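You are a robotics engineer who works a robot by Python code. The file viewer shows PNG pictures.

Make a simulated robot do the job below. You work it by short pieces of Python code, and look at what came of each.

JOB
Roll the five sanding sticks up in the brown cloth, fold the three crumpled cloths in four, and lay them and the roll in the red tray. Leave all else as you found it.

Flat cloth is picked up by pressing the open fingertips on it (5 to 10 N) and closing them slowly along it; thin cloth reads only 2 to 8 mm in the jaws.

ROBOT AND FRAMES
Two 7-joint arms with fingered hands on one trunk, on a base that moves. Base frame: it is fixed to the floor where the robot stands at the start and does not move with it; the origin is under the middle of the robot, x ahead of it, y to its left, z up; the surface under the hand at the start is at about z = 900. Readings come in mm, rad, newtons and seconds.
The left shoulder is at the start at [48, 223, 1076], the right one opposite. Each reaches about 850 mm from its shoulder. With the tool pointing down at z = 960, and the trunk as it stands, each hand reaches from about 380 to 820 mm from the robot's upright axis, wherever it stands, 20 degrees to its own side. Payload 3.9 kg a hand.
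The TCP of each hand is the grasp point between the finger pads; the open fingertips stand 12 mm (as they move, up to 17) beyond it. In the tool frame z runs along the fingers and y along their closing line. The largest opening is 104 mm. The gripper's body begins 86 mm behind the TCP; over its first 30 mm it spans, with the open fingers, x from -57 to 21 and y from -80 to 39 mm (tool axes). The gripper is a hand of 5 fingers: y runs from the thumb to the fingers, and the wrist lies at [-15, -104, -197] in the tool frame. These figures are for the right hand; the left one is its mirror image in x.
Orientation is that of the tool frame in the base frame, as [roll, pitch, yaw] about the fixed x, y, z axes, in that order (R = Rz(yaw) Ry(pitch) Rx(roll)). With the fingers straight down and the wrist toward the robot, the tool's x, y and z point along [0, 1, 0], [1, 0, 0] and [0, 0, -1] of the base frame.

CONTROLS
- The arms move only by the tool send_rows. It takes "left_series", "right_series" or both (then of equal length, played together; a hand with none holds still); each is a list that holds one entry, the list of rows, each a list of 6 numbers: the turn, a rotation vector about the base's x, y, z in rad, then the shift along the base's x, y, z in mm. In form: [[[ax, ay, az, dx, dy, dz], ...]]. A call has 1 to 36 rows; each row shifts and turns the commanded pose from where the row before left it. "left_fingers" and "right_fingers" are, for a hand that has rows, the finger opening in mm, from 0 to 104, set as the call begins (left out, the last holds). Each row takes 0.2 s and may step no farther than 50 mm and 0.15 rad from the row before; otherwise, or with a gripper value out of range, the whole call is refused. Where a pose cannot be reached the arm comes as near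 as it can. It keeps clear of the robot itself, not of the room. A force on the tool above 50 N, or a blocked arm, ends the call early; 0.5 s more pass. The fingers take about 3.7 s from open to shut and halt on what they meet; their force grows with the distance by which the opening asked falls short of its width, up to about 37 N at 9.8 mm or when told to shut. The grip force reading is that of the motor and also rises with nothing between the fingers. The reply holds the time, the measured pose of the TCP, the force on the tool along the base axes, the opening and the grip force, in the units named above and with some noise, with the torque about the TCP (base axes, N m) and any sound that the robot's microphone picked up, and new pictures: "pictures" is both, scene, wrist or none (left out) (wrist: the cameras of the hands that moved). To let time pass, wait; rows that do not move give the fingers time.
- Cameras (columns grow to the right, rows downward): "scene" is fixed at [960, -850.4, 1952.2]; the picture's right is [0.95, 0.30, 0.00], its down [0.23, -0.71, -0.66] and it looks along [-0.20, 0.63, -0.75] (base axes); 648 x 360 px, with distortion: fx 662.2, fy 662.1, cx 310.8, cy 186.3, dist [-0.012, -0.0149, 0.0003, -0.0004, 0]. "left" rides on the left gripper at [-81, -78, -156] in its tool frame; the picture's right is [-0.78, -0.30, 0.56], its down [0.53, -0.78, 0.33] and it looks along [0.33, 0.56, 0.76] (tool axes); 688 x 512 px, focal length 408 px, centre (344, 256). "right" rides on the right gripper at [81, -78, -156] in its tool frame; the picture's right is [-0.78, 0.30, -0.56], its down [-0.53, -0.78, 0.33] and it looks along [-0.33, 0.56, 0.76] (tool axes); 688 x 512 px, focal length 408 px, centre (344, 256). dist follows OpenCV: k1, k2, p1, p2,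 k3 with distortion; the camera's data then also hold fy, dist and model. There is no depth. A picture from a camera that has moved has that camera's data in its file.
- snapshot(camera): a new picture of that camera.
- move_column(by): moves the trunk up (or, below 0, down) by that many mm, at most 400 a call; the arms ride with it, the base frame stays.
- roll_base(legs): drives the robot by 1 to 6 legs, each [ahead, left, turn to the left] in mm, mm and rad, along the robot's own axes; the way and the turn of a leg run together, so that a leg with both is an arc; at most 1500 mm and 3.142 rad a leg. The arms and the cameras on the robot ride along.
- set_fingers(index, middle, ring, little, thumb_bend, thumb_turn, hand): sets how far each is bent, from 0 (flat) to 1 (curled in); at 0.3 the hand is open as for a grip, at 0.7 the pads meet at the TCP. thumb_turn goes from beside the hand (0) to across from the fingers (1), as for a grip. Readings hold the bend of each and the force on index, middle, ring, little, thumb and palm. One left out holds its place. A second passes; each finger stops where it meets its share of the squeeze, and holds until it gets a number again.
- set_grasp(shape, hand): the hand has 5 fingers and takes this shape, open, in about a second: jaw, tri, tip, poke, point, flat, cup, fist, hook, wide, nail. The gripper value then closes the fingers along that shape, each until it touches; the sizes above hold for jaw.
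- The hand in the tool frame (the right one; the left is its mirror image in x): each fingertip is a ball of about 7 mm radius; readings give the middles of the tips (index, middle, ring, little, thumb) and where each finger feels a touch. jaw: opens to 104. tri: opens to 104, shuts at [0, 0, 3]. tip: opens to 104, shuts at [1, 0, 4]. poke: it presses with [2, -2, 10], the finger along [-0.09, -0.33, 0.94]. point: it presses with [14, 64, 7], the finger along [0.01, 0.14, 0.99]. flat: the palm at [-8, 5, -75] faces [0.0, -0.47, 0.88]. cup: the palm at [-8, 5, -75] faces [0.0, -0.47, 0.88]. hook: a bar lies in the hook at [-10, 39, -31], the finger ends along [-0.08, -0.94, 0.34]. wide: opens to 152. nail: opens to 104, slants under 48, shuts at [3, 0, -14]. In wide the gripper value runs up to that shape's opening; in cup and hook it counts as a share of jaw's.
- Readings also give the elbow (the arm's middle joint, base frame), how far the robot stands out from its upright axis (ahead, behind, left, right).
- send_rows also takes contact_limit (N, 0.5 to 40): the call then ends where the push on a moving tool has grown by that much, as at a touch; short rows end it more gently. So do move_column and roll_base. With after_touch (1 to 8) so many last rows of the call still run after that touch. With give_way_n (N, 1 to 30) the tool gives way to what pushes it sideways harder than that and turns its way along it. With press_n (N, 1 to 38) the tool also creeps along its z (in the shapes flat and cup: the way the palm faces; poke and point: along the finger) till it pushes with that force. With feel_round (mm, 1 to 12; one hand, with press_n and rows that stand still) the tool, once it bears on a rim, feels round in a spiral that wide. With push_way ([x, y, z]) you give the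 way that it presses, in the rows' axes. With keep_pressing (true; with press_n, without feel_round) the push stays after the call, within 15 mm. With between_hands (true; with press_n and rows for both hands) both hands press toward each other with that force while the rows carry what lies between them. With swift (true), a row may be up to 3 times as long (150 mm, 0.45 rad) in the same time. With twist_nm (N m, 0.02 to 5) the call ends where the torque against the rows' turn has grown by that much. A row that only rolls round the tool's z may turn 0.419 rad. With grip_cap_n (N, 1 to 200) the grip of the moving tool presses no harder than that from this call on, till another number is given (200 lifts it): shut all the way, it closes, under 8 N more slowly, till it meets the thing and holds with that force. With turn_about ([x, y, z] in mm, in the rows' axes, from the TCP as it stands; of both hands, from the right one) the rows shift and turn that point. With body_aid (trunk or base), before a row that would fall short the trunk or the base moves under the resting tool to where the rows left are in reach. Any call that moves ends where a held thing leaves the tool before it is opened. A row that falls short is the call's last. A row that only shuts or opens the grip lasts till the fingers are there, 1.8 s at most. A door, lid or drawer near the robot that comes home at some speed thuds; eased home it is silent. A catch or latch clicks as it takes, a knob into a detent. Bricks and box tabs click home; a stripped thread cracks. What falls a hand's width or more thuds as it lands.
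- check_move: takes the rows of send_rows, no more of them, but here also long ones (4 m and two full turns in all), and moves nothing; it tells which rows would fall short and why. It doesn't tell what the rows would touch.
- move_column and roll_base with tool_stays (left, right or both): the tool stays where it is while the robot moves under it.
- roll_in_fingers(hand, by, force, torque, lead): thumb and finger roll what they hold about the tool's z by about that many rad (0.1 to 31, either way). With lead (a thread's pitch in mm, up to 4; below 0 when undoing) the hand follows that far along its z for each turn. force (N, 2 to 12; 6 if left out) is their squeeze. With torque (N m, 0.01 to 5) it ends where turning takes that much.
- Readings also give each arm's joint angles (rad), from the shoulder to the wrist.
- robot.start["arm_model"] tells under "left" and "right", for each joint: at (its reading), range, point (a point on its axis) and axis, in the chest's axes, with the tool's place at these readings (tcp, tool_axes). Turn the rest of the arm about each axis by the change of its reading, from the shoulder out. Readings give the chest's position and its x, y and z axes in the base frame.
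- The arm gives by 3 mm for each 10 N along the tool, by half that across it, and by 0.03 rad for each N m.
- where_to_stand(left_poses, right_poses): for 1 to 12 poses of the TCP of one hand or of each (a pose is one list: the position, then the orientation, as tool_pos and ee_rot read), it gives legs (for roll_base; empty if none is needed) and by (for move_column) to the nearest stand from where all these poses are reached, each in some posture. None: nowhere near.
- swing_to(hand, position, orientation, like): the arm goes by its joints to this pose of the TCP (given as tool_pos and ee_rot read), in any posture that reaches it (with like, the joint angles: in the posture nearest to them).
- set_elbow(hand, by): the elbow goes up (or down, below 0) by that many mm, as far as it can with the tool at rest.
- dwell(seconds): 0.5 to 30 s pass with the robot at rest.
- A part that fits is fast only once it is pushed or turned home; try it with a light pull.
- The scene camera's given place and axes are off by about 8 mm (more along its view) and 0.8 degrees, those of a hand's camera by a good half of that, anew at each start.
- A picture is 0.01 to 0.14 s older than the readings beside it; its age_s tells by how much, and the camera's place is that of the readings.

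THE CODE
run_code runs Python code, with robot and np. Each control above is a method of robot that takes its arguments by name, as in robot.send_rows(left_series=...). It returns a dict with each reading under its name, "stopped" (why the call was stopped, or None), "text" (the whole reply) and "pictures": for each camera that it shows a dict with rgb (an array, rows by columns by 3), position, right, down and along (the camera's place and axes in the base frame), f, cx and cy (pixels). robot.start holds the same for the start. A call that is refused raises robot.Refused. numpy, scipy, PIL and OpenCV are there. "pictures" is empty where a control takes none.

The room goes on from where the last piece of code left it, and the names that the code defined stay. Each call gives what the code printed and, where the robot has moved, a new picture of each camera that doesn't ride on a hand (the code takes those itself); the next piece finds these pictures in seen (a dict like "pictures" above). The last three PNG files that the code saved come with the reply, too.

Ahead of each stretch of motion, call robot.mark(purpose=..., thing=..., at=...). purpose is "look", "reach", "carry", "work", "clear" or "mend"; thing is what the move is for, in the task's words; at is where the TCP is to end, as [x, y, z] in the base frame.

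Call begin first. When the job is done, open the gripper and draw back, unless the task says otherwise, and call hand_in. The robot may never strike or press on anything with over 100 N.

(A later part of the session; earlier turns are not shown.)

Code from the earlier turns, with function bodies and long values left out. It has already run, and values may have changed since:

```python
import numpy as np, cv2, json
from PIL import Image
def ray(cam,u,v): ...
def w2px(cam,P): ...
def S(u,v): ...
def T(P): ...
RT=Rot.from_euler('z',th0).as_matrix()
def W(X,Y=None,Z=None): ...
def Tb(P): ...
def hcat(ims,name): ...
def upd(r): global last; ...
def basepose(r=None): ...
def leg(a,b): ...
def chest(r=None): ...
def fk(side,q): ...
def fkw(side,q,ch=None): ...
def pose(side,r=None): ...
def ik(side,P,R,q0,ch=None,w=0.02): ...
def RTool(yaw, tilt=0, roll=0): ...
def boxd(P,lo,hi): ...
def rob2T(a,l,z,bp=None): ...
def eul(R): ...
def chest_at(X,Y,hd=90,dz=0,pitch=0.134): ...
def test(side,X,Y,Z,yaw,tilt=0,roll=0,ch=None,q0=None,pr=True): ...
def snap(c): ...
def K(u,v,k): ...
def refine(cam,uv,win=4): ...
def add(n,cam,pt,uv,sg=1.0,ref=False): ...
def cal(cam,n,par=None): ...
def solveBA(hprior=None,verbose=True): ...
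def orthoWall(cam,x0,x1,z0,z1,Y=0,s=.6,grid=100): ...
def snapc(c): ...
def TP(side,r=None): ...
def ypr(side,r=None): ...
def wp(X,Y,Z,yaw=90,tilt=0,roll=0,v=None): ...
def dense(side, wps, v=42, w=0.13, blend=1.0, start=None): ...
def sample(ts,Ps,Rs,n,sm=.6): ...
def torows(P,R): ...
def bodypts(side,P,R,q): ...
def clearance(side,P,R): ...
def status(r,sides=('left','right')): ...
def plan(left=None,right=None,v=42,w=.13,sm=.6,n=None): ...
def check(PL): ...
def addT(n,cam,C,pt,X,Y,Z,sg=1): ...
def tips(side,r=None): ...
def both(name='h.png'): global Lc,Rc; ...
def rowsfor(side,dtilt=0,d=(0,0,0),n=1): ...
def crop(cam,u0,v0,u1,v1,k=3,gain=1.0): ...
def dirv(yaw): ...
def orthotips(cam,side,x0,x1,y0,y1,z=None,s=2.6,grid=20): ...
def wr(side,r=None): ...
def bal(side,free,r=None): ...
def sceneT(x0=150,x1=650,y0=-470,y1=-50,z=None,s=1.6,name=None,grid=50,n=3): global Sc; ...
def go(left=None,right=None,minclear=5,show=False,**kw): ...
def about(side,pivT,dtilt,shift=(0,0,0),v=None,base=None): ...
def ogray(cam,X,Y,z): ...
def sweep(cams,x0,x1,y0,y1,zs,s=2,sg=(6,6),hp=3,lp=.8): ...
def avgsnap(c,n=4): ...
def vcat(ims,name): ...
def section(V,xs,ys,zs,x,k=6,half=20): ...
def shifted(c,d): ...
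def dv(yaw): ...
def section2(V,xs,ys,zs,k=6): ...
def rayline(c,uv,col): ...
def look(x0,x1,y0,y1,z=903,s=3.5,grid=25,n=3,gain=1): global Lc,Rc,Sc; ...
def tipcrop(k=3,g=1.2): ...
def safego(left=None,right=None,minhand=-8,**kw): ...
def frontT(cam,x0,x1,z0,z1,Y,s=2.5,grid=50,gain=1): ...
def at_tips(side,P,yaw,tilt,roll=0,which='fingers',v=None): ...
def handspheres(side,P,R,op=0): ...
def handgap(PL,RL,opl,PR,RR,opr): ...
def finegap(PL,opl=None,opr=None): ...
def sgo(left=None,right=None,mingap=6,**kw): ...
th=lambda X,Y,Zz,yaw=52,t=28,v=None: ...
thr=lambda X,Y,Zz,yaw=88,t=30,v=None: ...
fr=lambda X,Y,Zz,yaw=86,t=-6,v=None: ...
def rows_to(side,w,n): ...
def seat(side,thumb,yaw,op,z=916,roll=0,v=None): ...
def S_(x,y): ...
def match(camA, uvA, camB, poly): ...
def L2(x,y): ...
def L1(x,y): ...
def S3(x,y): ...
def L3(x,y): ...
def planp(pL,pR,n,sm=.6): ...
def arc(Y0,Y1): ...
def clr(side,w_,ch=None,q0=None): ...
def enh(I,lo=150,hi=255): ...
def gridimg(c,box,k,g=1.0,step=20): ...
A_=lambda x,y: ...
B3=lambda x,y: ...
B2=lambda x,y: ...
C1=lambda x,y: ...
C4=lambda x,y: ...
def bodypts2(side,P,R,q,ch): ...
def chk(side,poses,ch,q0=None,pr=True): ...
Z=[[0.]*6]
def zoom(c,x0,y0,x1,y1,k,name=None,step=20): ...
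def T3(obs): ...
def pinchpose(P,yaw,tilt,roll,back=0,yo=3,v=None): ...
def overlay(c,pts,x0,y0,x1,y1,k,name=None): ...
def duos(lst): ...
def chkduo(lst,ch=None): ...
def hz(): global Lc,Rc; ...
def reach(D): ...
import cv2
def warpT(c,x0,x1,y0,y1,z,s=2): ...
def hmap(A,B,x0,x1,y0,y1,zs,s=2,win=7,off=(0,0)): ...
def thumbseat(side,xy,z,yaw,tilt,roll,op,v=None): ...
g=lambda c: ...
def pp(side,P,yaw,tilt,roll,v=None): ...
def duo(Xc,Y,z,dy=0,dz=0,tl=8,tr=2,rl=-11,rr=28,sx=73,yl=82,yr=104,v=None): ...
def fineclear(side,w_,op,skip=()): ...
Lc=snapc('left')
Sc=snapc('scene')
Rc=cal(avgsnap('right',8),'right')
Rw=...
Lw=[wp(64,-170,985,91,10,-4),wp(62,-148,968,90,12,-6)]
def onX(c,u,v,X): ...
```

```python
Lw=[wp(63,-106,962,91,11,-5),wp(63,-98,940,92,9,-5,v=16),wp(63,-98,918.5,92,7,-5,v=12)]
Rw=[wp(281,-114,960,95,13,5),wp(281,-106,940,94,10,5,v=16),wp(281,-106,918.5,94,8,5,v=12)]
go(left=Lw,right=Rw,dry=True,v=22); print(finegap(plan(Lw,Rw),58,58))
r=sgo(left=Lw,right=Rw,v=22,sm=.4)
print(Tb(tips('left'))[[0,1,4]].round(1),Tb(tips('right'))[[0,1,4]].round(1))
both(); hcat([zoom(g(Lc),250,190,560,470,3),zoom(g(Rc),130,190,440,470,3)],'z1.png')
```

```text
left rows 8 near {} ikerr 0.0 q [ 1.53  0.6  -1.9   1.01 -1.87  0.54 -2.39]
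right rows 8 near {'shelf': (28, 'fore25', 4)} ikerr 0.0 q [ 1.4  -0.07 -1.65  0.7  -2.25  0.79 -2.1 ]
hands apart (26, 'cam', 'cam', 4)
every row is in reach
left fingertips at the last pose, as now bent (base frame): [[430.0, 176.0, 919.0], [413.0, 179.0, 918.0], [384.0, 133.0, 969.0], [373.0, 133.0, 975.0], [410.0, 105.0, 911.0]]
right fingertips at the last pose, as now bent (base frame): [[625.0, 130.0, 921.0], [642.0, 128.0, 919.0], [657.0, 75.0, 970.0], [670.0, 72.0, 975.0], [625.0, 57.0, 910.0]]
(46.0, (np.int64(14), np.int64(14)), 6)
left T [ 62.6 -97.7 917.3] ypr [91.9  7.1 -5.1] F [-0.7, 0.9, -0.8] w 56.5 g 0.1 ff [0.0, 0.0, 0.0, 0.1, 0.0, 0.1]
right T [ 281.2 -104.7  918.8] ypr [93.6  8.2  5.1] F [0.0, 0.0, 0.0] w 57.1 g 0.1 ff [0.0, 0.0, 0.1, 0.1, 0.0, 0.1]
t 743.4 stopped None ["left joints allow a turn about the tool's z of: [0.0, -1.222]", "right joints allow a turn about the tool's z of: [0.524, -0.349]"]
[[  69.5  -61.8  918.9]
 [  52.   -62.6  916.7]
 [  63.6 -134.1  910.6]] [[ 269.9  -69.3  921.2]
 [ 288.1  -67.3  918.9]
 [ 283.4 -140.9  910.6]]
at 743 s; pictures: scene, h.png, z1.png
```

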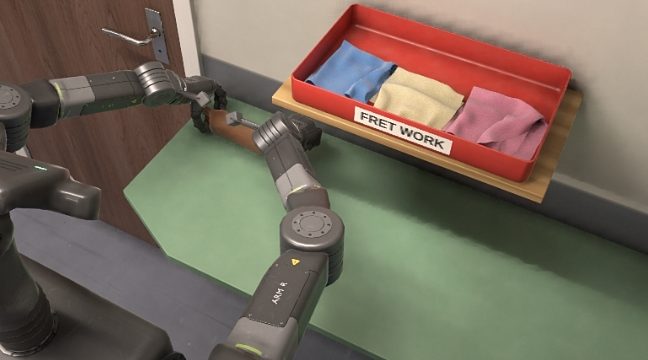

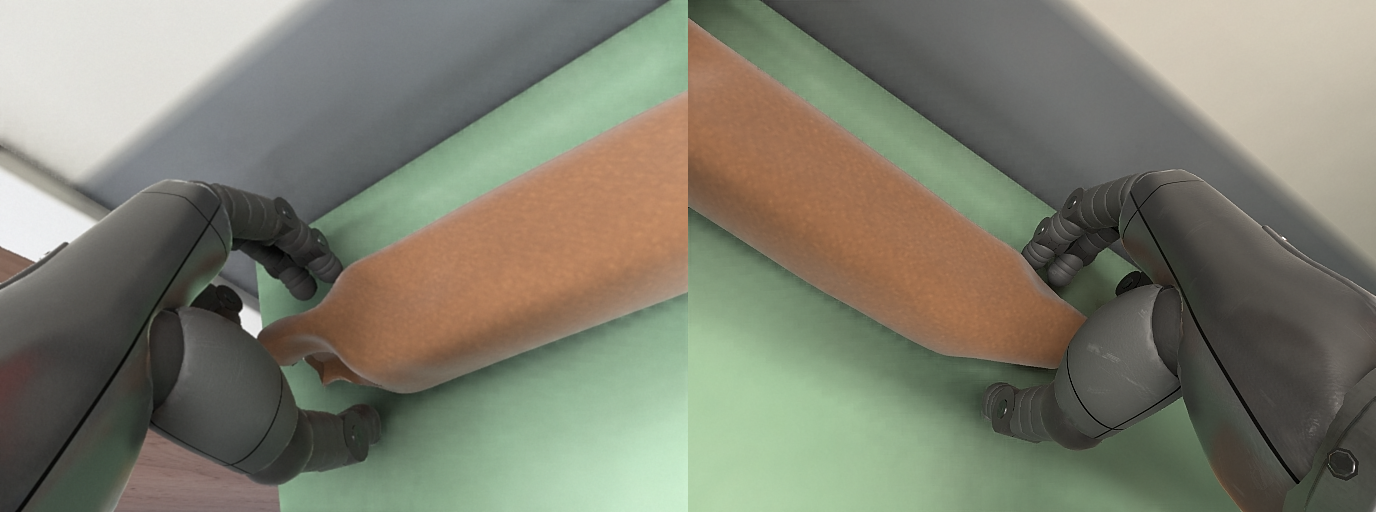

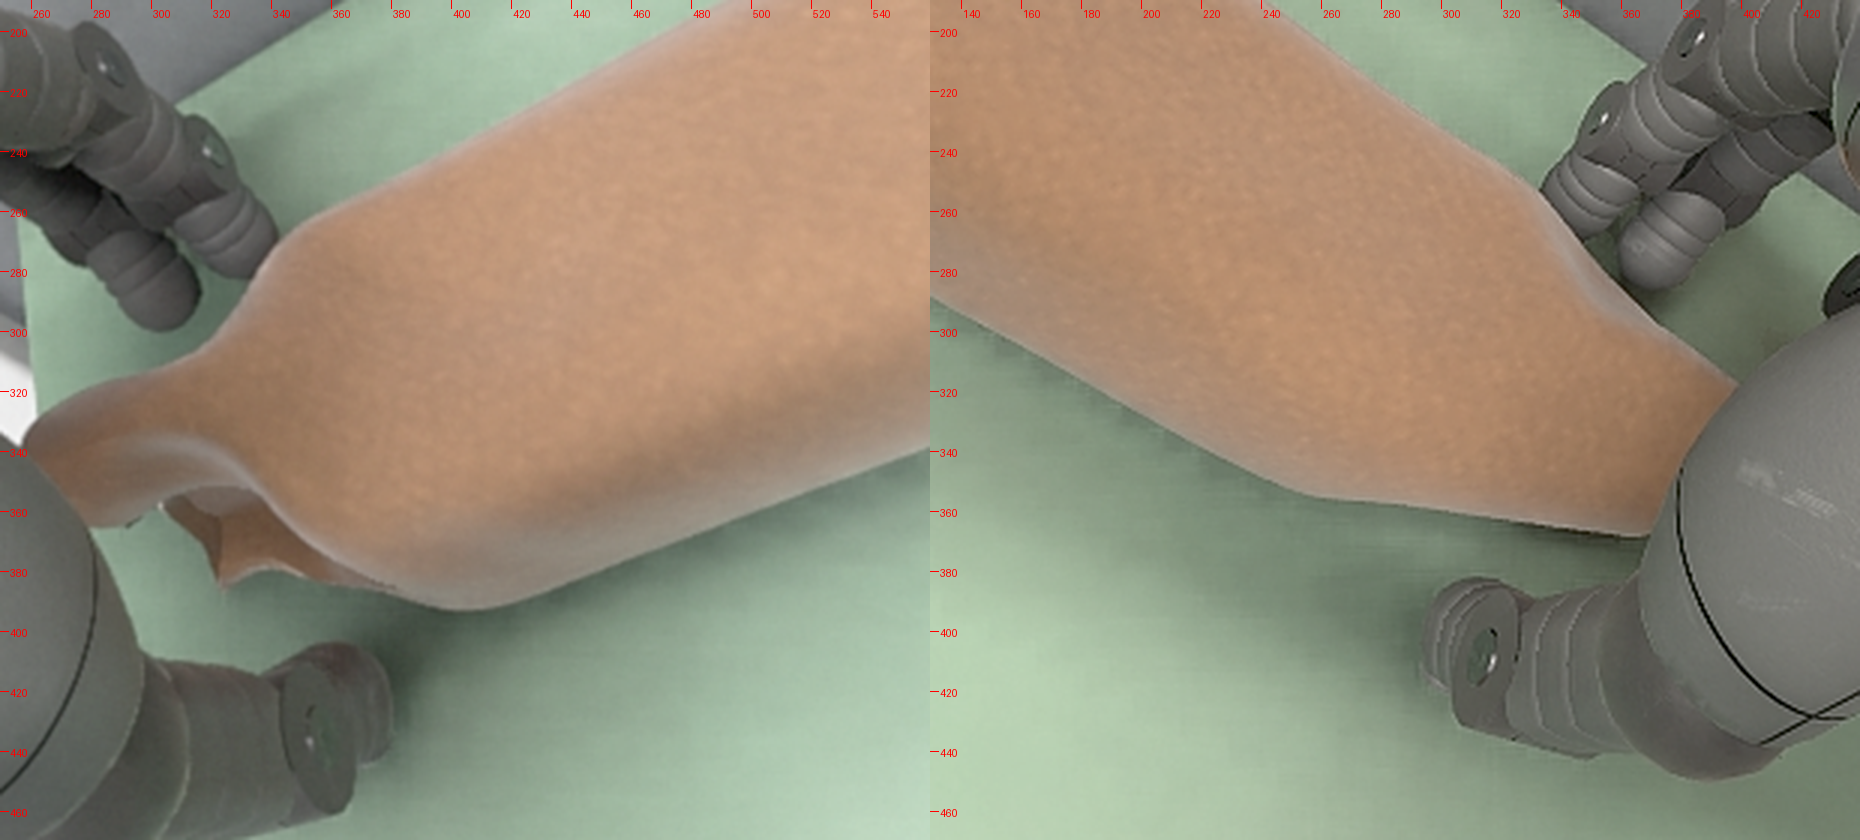

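```python
robot.mark(purpose='work',thing='roll',at=W(281,-105,917).tolist())
r=upd(robot.send_rows(left_series=[rowsfor('left',0,(0,0,-1),6)+Z*7],right_series=[rowsfor('right',0,(0,0,-2),6)+Z*7],left_fingers=0,right_fingers=0,grip_cap_n=25)); status(r)
print(Tb(tips('left'))[[0,1,4]].round(1),Tb(tips('right'))[[0,1,4]].round(1))
both(); hcat([zoom(g(Lc),250,190,560,470,3),zoom(g(Rc),130,190,440,470,3)],'z1.png')
```

```text
left T [ 62.4 -97.6 917. ] ypr [91.9  7.1 -5.1] F [0.2, 0.6, 0.5] w 0.0 g 25.4 ff [0.1, 0.0, 0.1, 0.0, 0.1, 0.1]
right T [ 281.8 -105.1  917.2] ypr [93.6  8.2  5.1] F [-1.0, 0.3, 0.4] w 0.0 g 25.1 ff [0.0, 0.1, 0.0, 0.0, 0.1, 0.0]
t 749.0 stopped None ["left joints allow a turn about the tool's z of: [0.0, -1.222]", "right joints allow a turn about the tool's z of: [0.524, -0.349]"]
[[  71.7  -94.   914.1]
 [  54.4  -96.   911.2]
 [  65.6 -107.4  912. ]] [[ 271.4 -102.7  914.6]
 [ 291.5 -107.5  913.6]
 [ 281.1 -112.3  912.6]]
at 749 s; pictures: scene, h.png, z1.png
```

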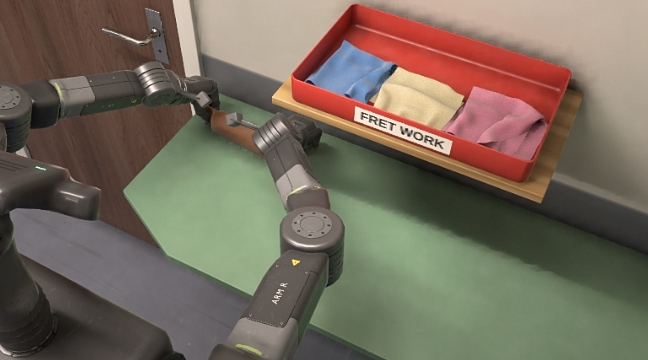

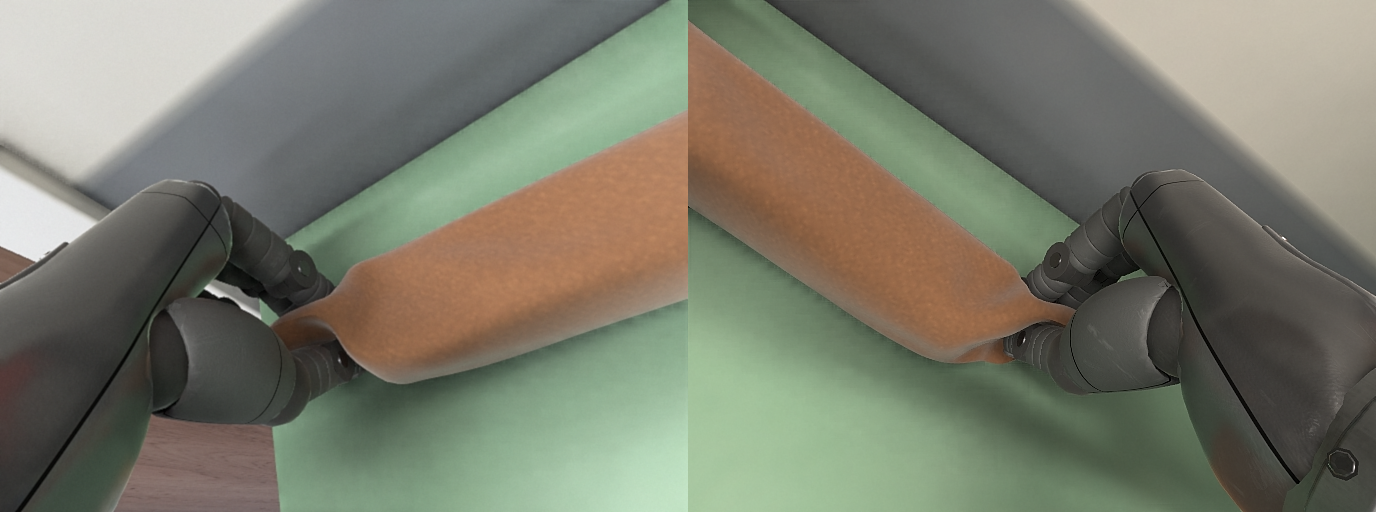

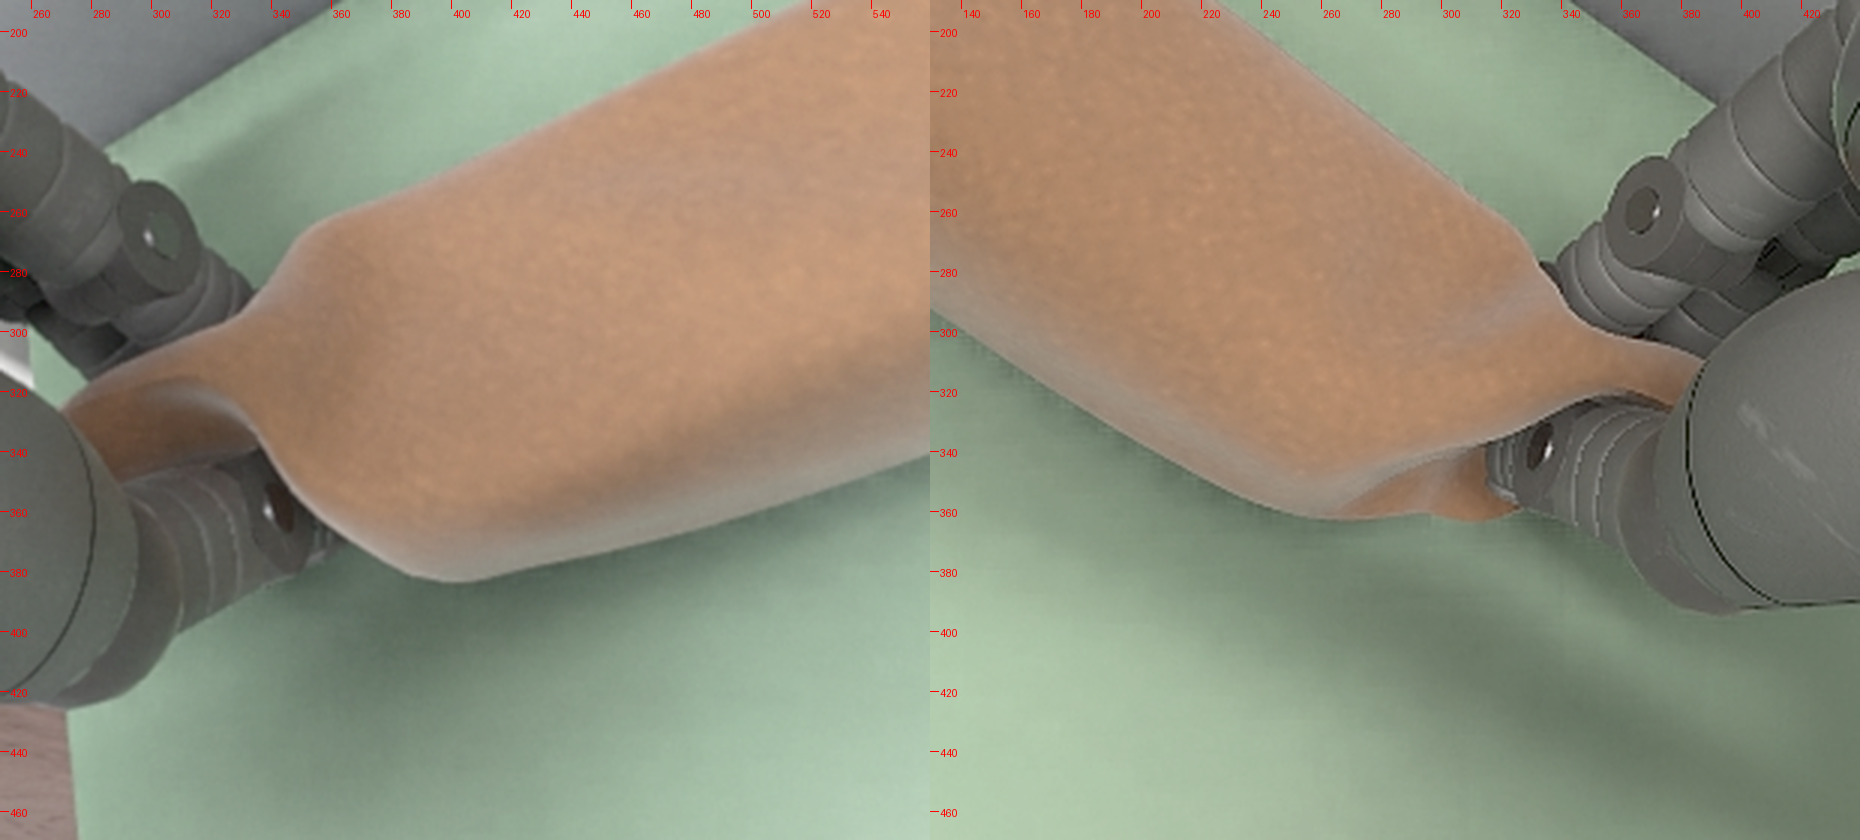

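```python
def rollp(Xl,Y,z,tilt,dy=-5,sep=218,v=None,yl=92,yr=94,rl=-5,rr=5):
    return wp(Xl,Y,z,yl,tilt,rl,v),wp(Xl+sep,Y+dy,z,yr,tilt+1,rr,v)
def rolls(lst):
    a=[rollp(*x) if isinstance(x,tuple) else rollp(**x) for x in lst]; return dict(left=[x[0] for x in a],right=[x[1] for x in a])
robot.mark(purpose='carry',thing='roll',at=W(630,-65,1243).tolist())
D=rolls([dict(Xl=62.5,Y=-102,z=938,tilt=9,dy=-7,sep=219,v=9),dict(Xl=63,Y=-125,z=965,tilt=15,dy=-7,sep=219,v=14)])
r=sgo(**D,sm=.4)
both(); Sc=snapc('scene'); zoom(g(Sc),170,60,330,190,6,'s.png',10)
```

```text
left T [  62.6 -124.8  964.5] ypr [92.  15.  -5.2] F [0.0, 0.4, -1.5] w 0.0 g 25.3 ff [0.1, 0.1, 0.0, 0.0, 0.1, 0.0]
right T [ 282.  -132.7  965.2] ypr [93.9 15.7  5.1] F [-0.6, 0.4, -0.9] w 0.0 g 24.9 ff [0.0, 0.1, 0.0, 0.0, 0.0, 0.0]
t 750.8 stopped None ["left joints allow a turn about the tool's z of: [0.175, -1.92]", "right joints allow a turn about the tool's z of: [1.047, -0.524]"]
at 751 s; pictures: scene, h.png, s.png
```

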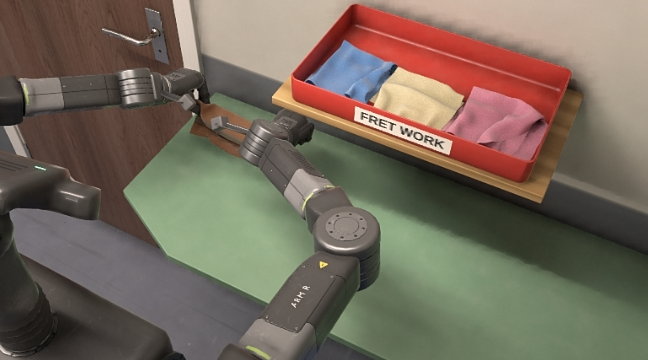

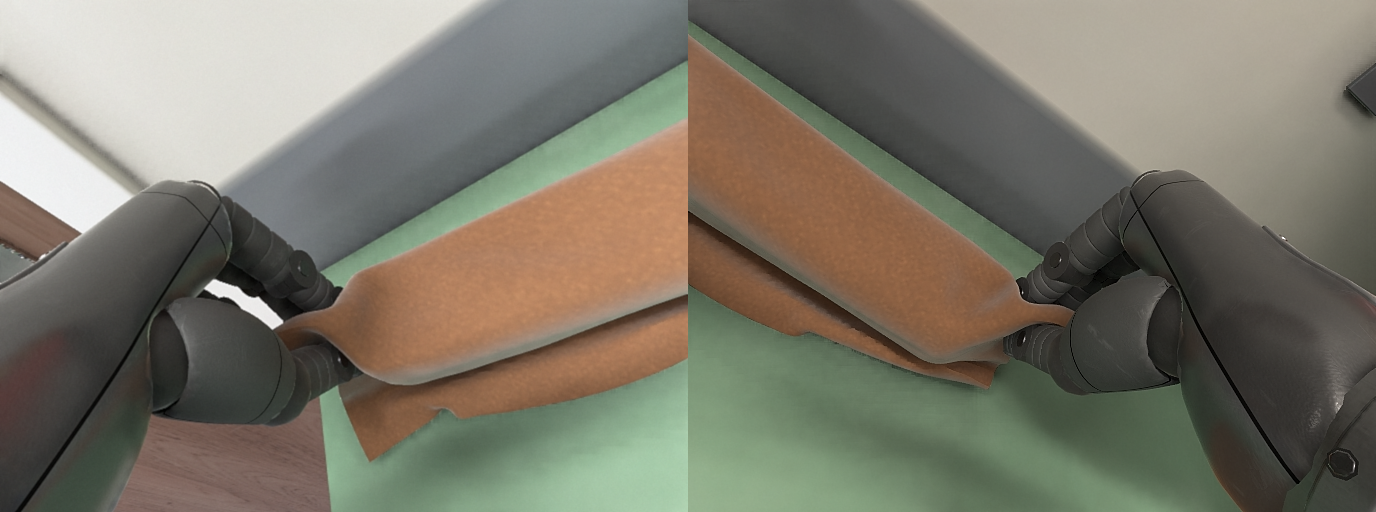

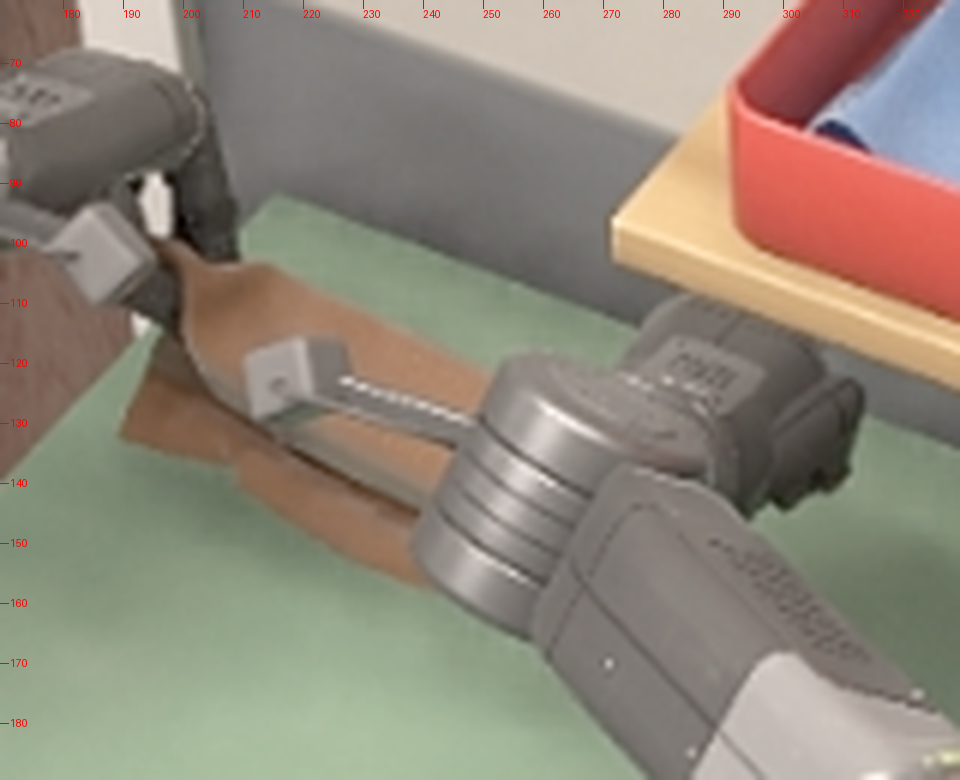

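```python
print('left corner',T3([(Lc,371,461),(Sc,189,132)]),'notch',T3([(Lc,443,410),(Sc,207,136)]))
print('notch2 (right cam on X)',[onX(Rc,303,389,X) for X in (285,292,300)])
def chkroll(lst):
    for x in lst:
        a,b=rollp(*x); print(x,reach(rolls([(200,-370,1150,20),(380,-350,1340,25),x]))[:110],fineclear('left',a,0)[:2],fineclear('right',b,0)[:2])
chkroll([(410,-30,1300,35),(410,-40,1290,35),(410,-50,1270,35),(410,-66,1243,33),(395,-35,1295,38),(395,-66,1243,33),(430,-66,1243,33)])
```

```text
left corner (array([  44.8, -161.3,  915.2]), array([0.8, 0.8])) notch (array([  86.5, -151.7,  914.7]), array([0.6, 0.6]))
notch2 (right cam on X) [array([ 285. , -156.3,  936.4]), array([ 292. , -144.4,  917.2]), array([ 300. , -130.7,  895.3])]
(410, -30, 1300, 35) left hand would fall short: row 24, 25 (row 24: joint 2 at its end (1 is at the shoulder); short by 9.0 mm and [(4, 5, 'wall'), (6, 6, 'wall')] [(10, 5, 'wall'), (11, 6, 'wall')]
(410, -40, 1290, 35) every row is in reach [(8, 4, 'trayB'), (14, 5, 'wall')] [(11, 4, 'trayB'), (20, 5, 'wall')]
(410, -50, 1270, 35) every row is in reach [(9, 4, 'trayB'), (15, 5, 'trayB')] [(14, 4, 'trayB'), (19, 5, 'trayB')]
(410, -66, 1243, 33) every row is in reach [(8, 8, 'trayL'), (11, 11, 'trayL')] [(19, 1, 'shelf'), (27, 2, 'shelf')]
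(395, -35, 1295, 38) every row is in reach [(10, 4, 'trayB'), (10, 5, 'wall')] [(12, 4, 'trayB'), (16, 5, 'wall')]
(395, -66, 1243, 33) every row is in reach [(-1, 3, 'trayL'), (8, 5, 'trayL')] [(19, 1, 'shelf'), (27, 2, 'shelf')]
(430, -66, 1243, 33) every row is in reach [(15, 8, 'trayL'), (19, 1, 'shelf')] [(19, 1, 'shelf'), (27, 2, 'shelf')]
at 751 s; pictures: scene
```

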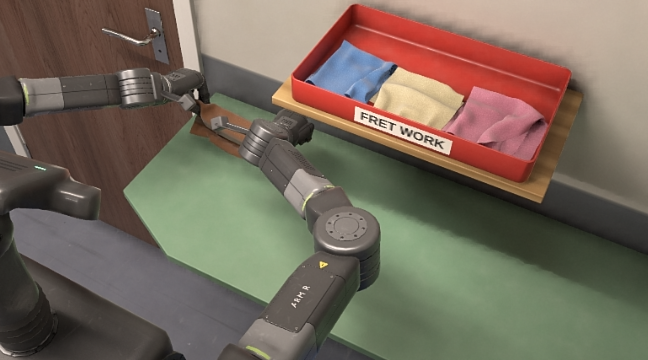

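```python
L_=[(80,-220,1000,20),(190,-355,1110,20),(340,-365,1290,22),(410,-280,1356,30,-3),(415,-130,1338,41,-2),(415,-44,1304,46,-1)]
L2=[(415,-42,1280,46,-1),(415,-56,1268,43,-1),(415,-63,1254,36,-1),(415,-63,1243,30,-1)]
D=rolls(L_+L2); go(**D,dry=True,v=34)
PLn=plan(D['left'],D['right'],34)
for s in PLn: print(s,sorted((fineclear(s,(p,R.as_matrix()),0)[0],i) for i,(p,R) in enumerate(zip(*PLn[s])))[:4])
print(len(PLn['left'][0]),finegap(PLn,0,0))
```

```text
left rows 33 near {'trayF': (29, 'wrist', 30), 'trayL': (6, 'body', 33)} ikerr 0.0 q [ 1.86 -0.17 -1.6   0.63 -2.26  0.95 -2.05]
right rows 33 near {'shelf': (32, 'wrist', 1), 'trayF': (26, 'wrist', 30)} ikerr 0.0 q [ 1.75  0.74 -1.39  1.11 -1.91  0.73 -2.73]
hands apart (27, 'cam', 'cam', 21)
every row is in reach
left fingertips at the last pose, as now bent (base frame): [[779.0, 112.0, 1242.0], [762.0, 114.0, 1239.0], [734.0, 79.0, 1297.0], [721.0, 77.0, 1299.0], [771.0, 102.0, 1235.0]]
right fingertips at the last pose, as now bent (base frame): [[973.0, 73.0, 1241.0], [991.0, 67.0, 1238.0], [1009.0, 29.0, 1295.0], [1021.0, 24.0, 1297.0], [981.0, 64.0, 1236.0]]
left [((10, 8, 'trayL'), 33), ((11, 8, 'trayL'), 32), ((12, 4, 'trayB'), 30), ((16, 4, 'trayB'), 29)]
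right [((13, 4, 'trayB'), 30), ((17, 4, 'trayB'), 29), ((19, 5, 'trayB'), 32), ((19, 5, 'trayB'), 33)]
34 (46.6, (np.int64(14), np.int64(14)), 33)
at 751 s; pictures: scene
```

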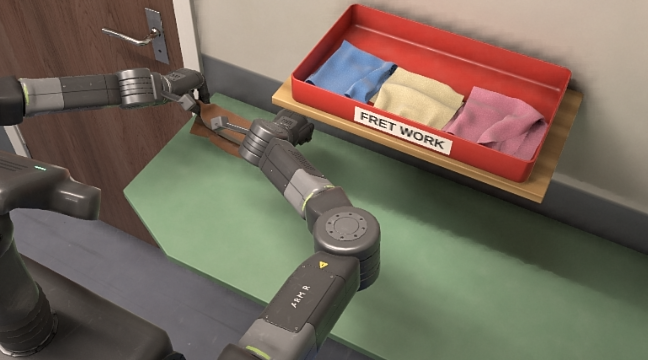

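```python
L_=[(80,-220,1000,20),(190,-355,1110,20),(345,-365,1290,22),(417,-280,1356,30,-3),(422,-130,1338,41,-2),(422,-46,1304,46,-1)]
D=rolls(L_); r=sgo(**D,v=32)
Lc=cal(avgsnap('left',5),'left'); Rc=cal(avgsnap('right',5),'right')
hcat([Image.fromarray(g(Lc)['rgb']),Image.fromarray(g(Rc)['rgb'])],'h.png')
Sc=snapc('scene'); zoom(g(Sc),300,0,520,140,5,'s.png',10)
```

```text
left T [ 422.5  -46.7 1304.7] ypr [92.3 45.7 -5. ] F [-1.3, 1.3, -1.6] w 0.0 g 25.1 ff [0.0, 0.1, 0.1, 0.0, 0.0, 0.0]
right T [ 639.4  -45.9 1303.8] ypr [94.3 47.3  4.7] F [-0.1, 0.1, -0.6] w 0.0 g 25.3 ff [0.0, 0.0, 0.1, 0.1, 0.1, 0.0]
t 758.3 stopped None ["left joints allow a turn about the tool's z of: [0.524, -0.349]", "right joints allow a turn about the tool's z of: [1.745, 0.0]"]
at 759 s; pictures: scene, h.png, s.png
```

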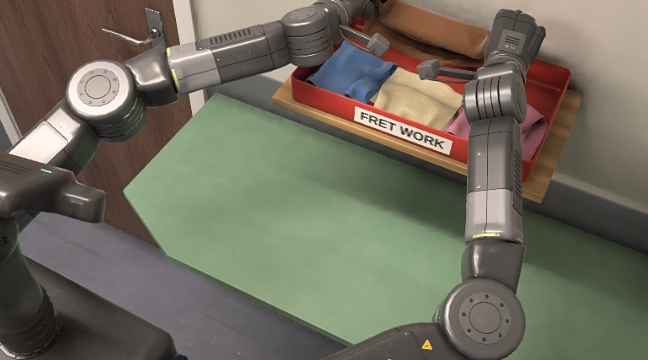

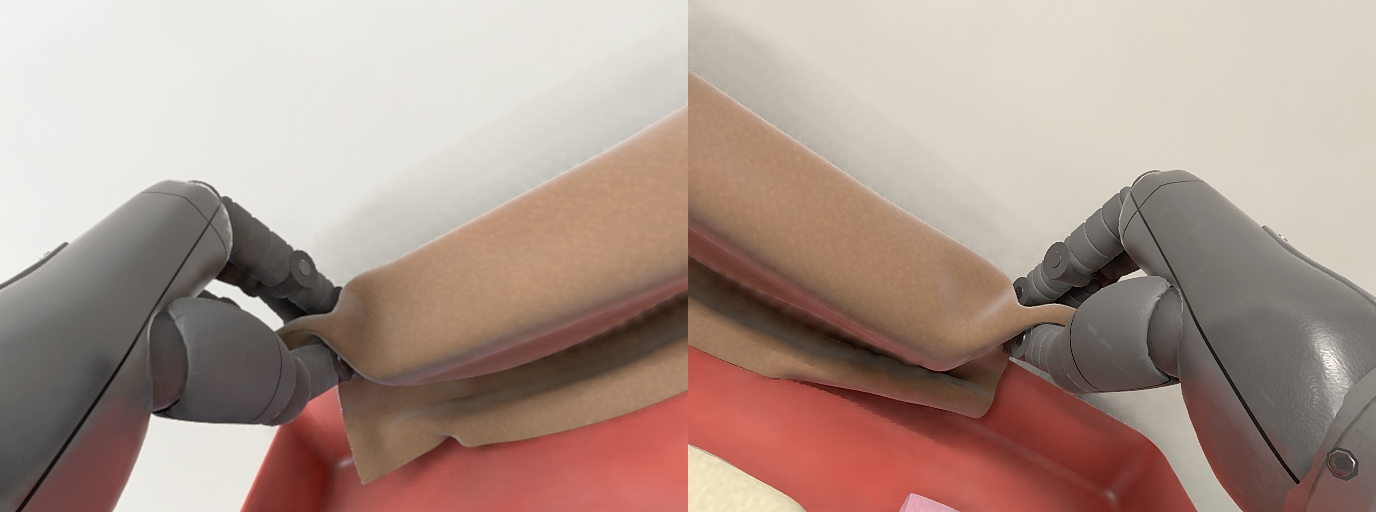

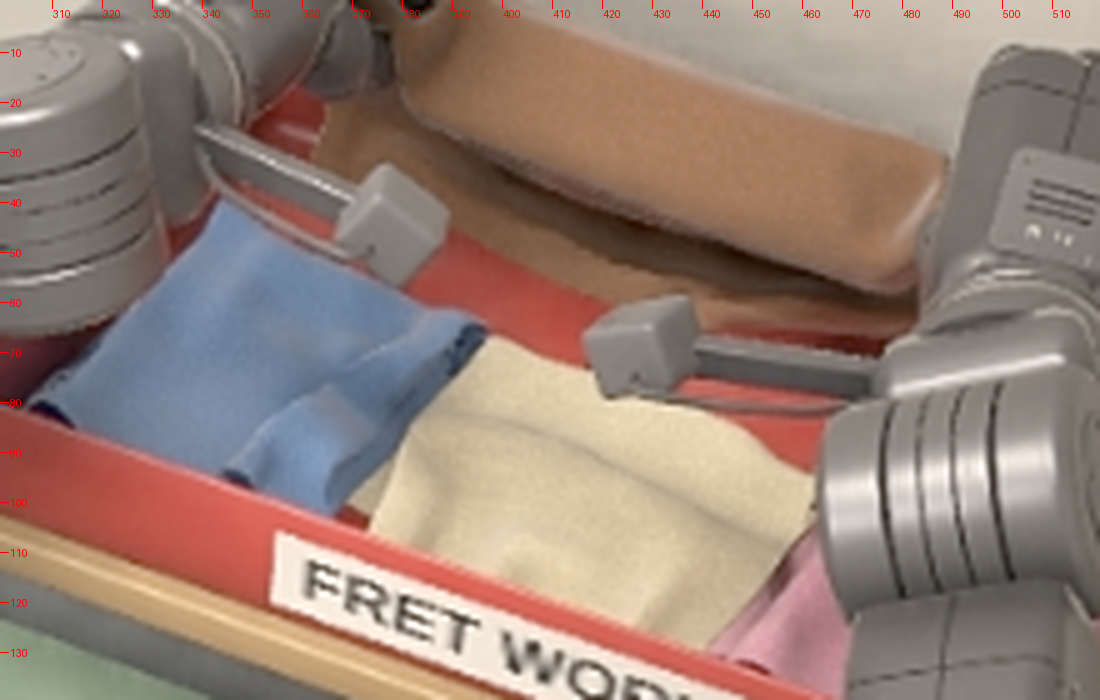

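```python
Lc=cal(avgsnap('left',24),'left'); Rc=cal(avgsnap('right',24),'right')
print(Tb(Lc['position']).round(),Tb(Rc['position']).round())
def warpY(c,x0,x1,z0,z1,Y,s=3):
    xs=np.arange(x0,x1,1/s); zs=np.arange(z1,z0,-1/s); X,Zz=np.meshgrid(xs,zs)
    P=W(0,0,0)+np.stack([X,np.full_like(X,Y),Zz],-1)@RT.T
    uv=w2px(c,P).astype(np.float32); gg=c['rgb'].astype(np.float32).mean(2)
    return cv2.remap(gg,uv[...,0],uv[...,1],cv2.INTER_CUBIC,borderValue=0)
def ymap(off,x0=500,x1=560,z0=1232,z1=1340,Ys=np.arange(-100,-5,1.)):
    sc=[]
    for Y in Ys:
        a=warpY(Lc,x0,x1,z0,z1,Y); b=warpY(Rc,x0,x1,z0+off,z1+off,Y)
        hp=lambda i:cv2.GaussianBlur(i,(0,0),(1.0))-cv2.GaussianBlur(i,(0,0),sigmaX=5,sigmaY=1.0)
        a=np.clip(hp(a),-3,3); b=np.clip(hp(b),-3,3); G=lambda i:cv2.GaussianBlur(i.mean(1,keepdims=True),(0,0),4)[:,0]
        sc.append(G(a*b)/np.sqrt(G(a*a)*G(b*b)+1e-5))
    return np.array(sc)
res={o:ymap(o) for o in np.arange(-9,4,1.)}
print({o:round(float(v.max(0).mean()),3) for o,v in res.items()})
ob=max(res,key=lambda o:res[o].max(0).mean()); sc=res[ob]
Image.fromarray((np.clip(sc.T,0,.7)/.7*255).astype(np.uint8)).resize((95*9,108*9)).save('z1.png')
for z in range(1336,1234,-4):
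    i=int((1340-z)*3); print(z,-100+int(sc[:,i].argmax()),round(float(sc[:,i].max()),2),end=' | ')
hcat([zoom(g(Lc),330,230,660,500,3),zoom(g(Rc),0,170,330,440,3)],'z2.png')
```

```text
[ 504. -204. 1361.] [ 587. -231. 1356.]
{np.float64(-9.0): 0.272, np.float64(-8.0): 0.27, np.float64(-7.0): 0.272, np.float64(-6.0): 0.275, np.float64(-5.0): 0.275, np.float64(-4.0): 0.297, np.float64(-3.0): 0.26, np.float64(-2.0): 0.252, np.float64(-1.0): 0.247, np.float64(0.0): 0.247, np.float64(1.0): 0.244, np.float64(2.0): 0.244, np.float64(3.0): 0.259}
1336 -65 0.27 | 1332 -45 0.21 | 1328 -18 0.22 | 1324 -24 0.23 | 1320 -60 0.44 | 1316 -62 0.62 | 1312 -65 0.51 | 1308 -68 0.48 | 1304 -19 0.24 | 1300 -22 0.21 | 1296 -44 0.16 | 1292 -14 0.29 | 1288 -48 0.2 | 1284 -20 0.26 | 1280 -93 0.29 | 1276 -98 0.35 | 1272 -6 0.19 | 1268 -15 0.25 | 1264 -17 0.31 | 1260 -56 0.24 | 1256 -93 0.27 | 1252 -90 0.23 | 1248 -81 0.28 | 1244 -27 0.35 | 1240 -83 0.3 | 1236 -81 0.28 |
at 759 s; pictures: z1.png, z2.png
```

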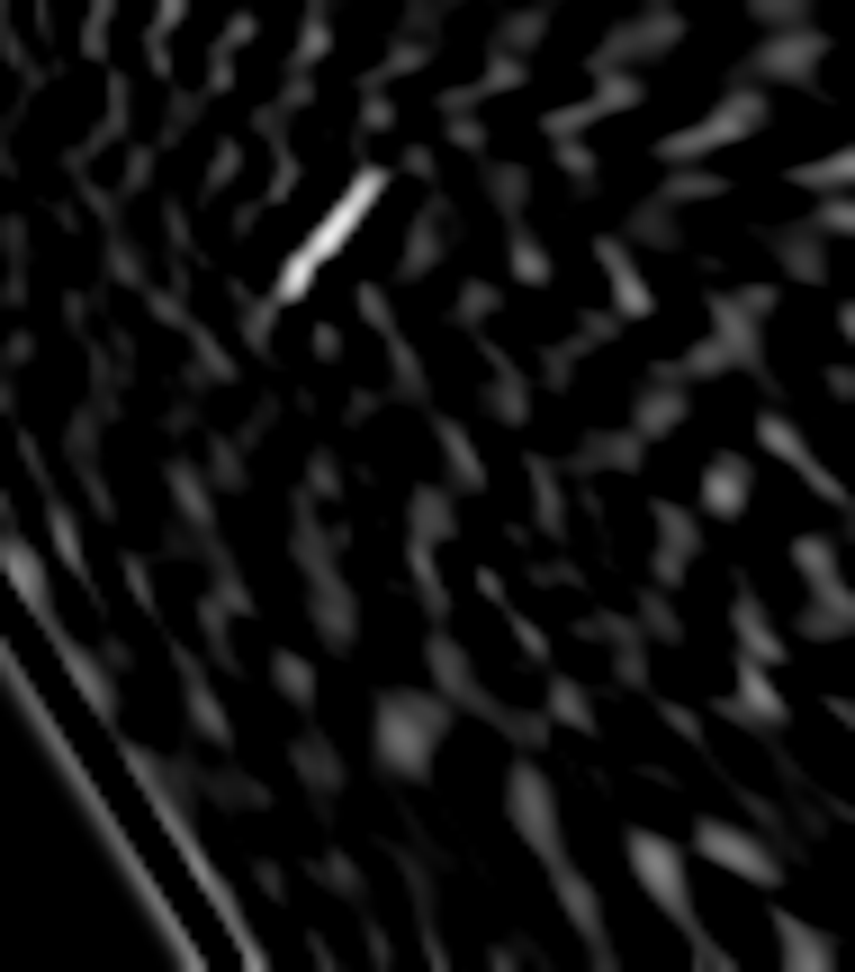

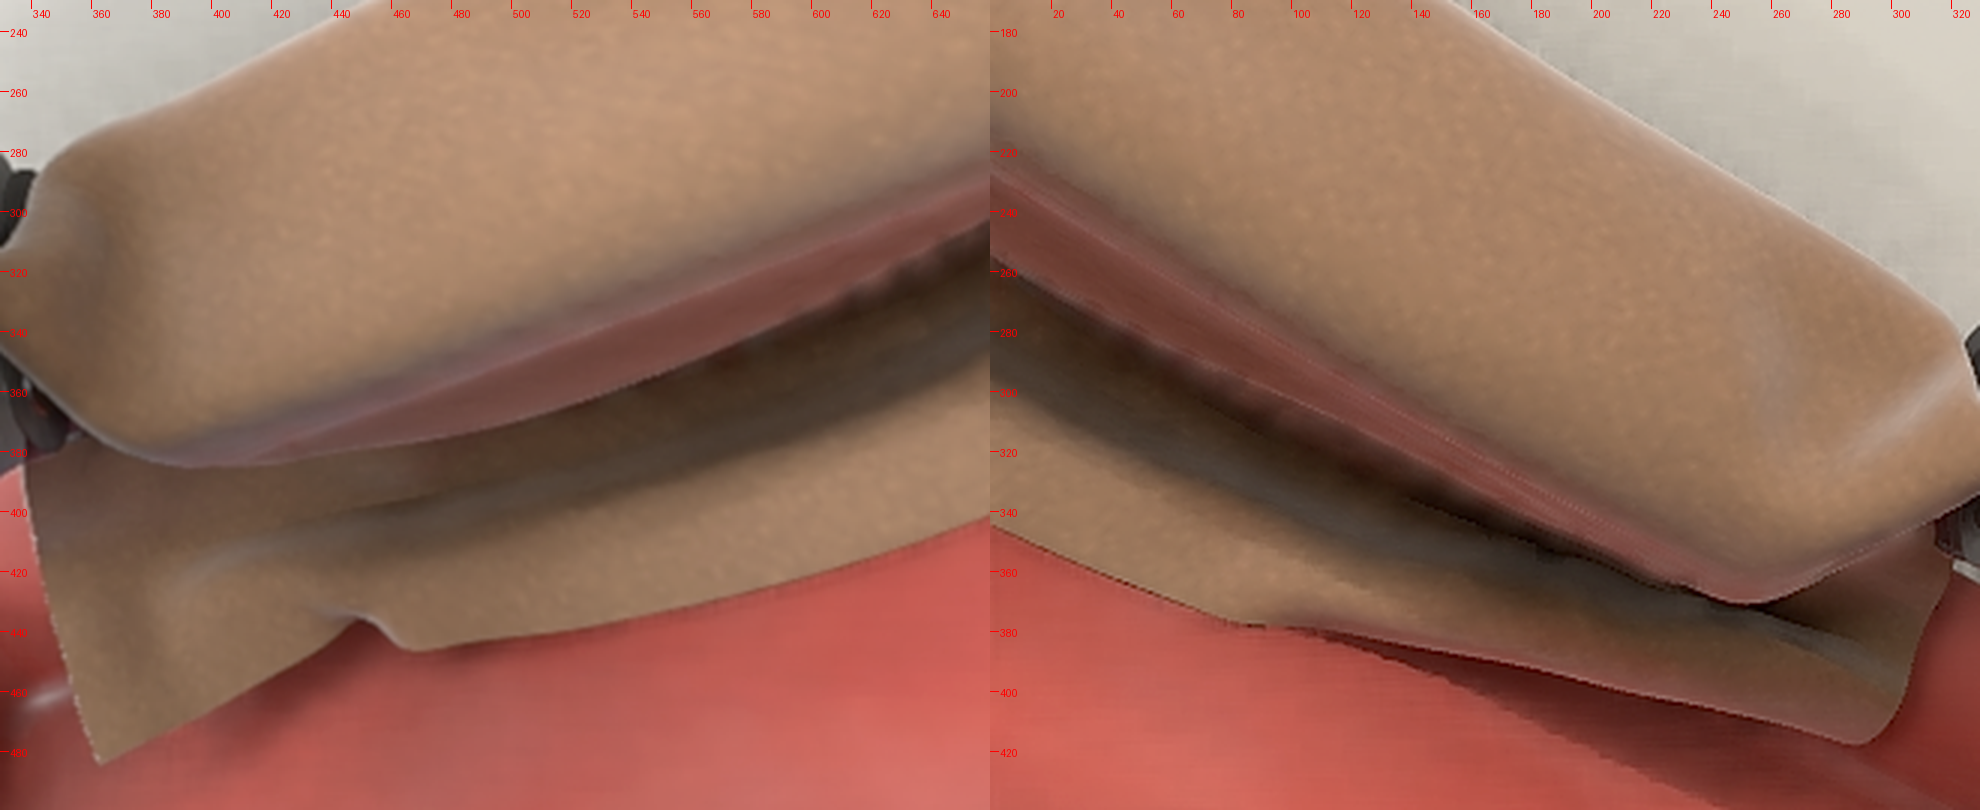

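```python
print('left corner',T3([(Lc,362,483),(Sc,361,31)]))
print('right end',[onX(Rc,290,417,X) for X in (645,652,660)], 'mid',T3([(Lc,688,392),(Rc,82,378)]))
L2=[(422,-56,1292,38,-1,218,12),(422,-55,1272,33,-1,218,9),(422,-53,1256,32,-1,218,8),(422,-58,1243,32,-1,218,7)]
D=rolls(L2); print(reach(D)); PLn=plan(D['left'],D['right'],30)
for s in PLn: print(s,sorted((fineclear(s,(p,R.as_matrix()),0)[0],i) for i,(p,R) in enumerate(zip(*PLn[s])))[:3])
a,b=rollp(422,-62,1245,32,-1); print(fineclear('left',a,38),fineclear('right',b,38))
```

```text
left corner (array([ 386.3,  -30.6, 1222.2]), array([2.1, 2.1]))
right end [array([ 645. ,  -60.1, 1251.9]), array([ 652. ,  -39.4, 1239.2]), array([ 660. ,  -15.7, 1224.7])] mid (array([ 548.1,  -12.9, 1187.1]), array([0.1, 0.1]))
every row is in reach
left [((10, 5, 'trayB'), 7), ((11, 5, 'trayB'), 8), ((11, 8, 'trayL'), 10)]
right [((11, 5, 'trayB'), 7), ((12, 5, 'trayB'), 8), ((14, 4, 'trayB'), 6)]
[(5, 4, 'trayB'), (5, 5, 'trayB'), (13, 1, 'shelf')] [(6, 4, 'trayB'), (6, 5, 'trayB'), (12, 1, 'shelf')]
at 759 s; pictures: scene
```

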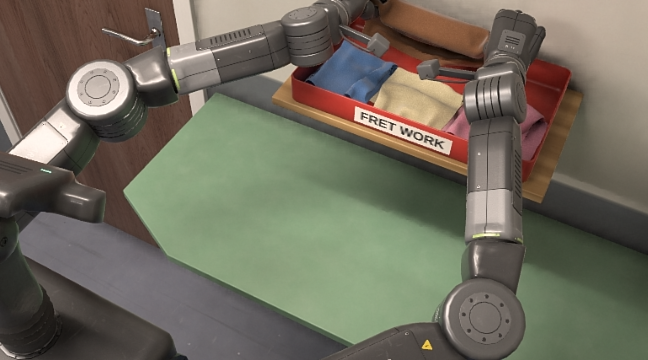

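```python
print(onX(Lc,362,483,404))
D=rolls([(422,-64,1294,34,-1,218,12),(422,-63,1280,30,-1,218,8),(422,-55,1264,30,-1,218,8)])
r=sgo(**D,sm=.4)
Lc=cal(avgsnap('left',5),'left'); Rc=cal(avgsnap('right',5),'right')
hcat([Image.fromarray(g(Lc)['rgb']),Image.fromarray(g(Rc)['rgb'])],'h.png')
Sc=snapc('scene'); zoom(g(Sc),300,0,520,140,5,'s.png',10)
```

```text
[ 404.   -57.5 1241.4]
left T [ 422.3  -54.8 1263.3] ypr [91.8 30.1 -5. ] F [-1.0, 0.9, -1.1] w 0.0 g 24.9 ff [0.1, 0.0, 0.1, 0.0, 0.0, 0.0]
right T [ 640.   -56.  1263.7] ypr [94.  30.8  5. ] F [-0.3, 0.4, -0.6] w 0.0 g 24.9 ff [0.1, 0.1, 0.1, 0.0, 0.1, 0.0]
t 761.4 stopped None ["left joints allow a turn about the tool's z of: [0.524, 0.0]", "right joints allow a turn about the tool's z of: [1.396, 0.0]"]
at 762 s; pictures: scene, h.png, s.png
```

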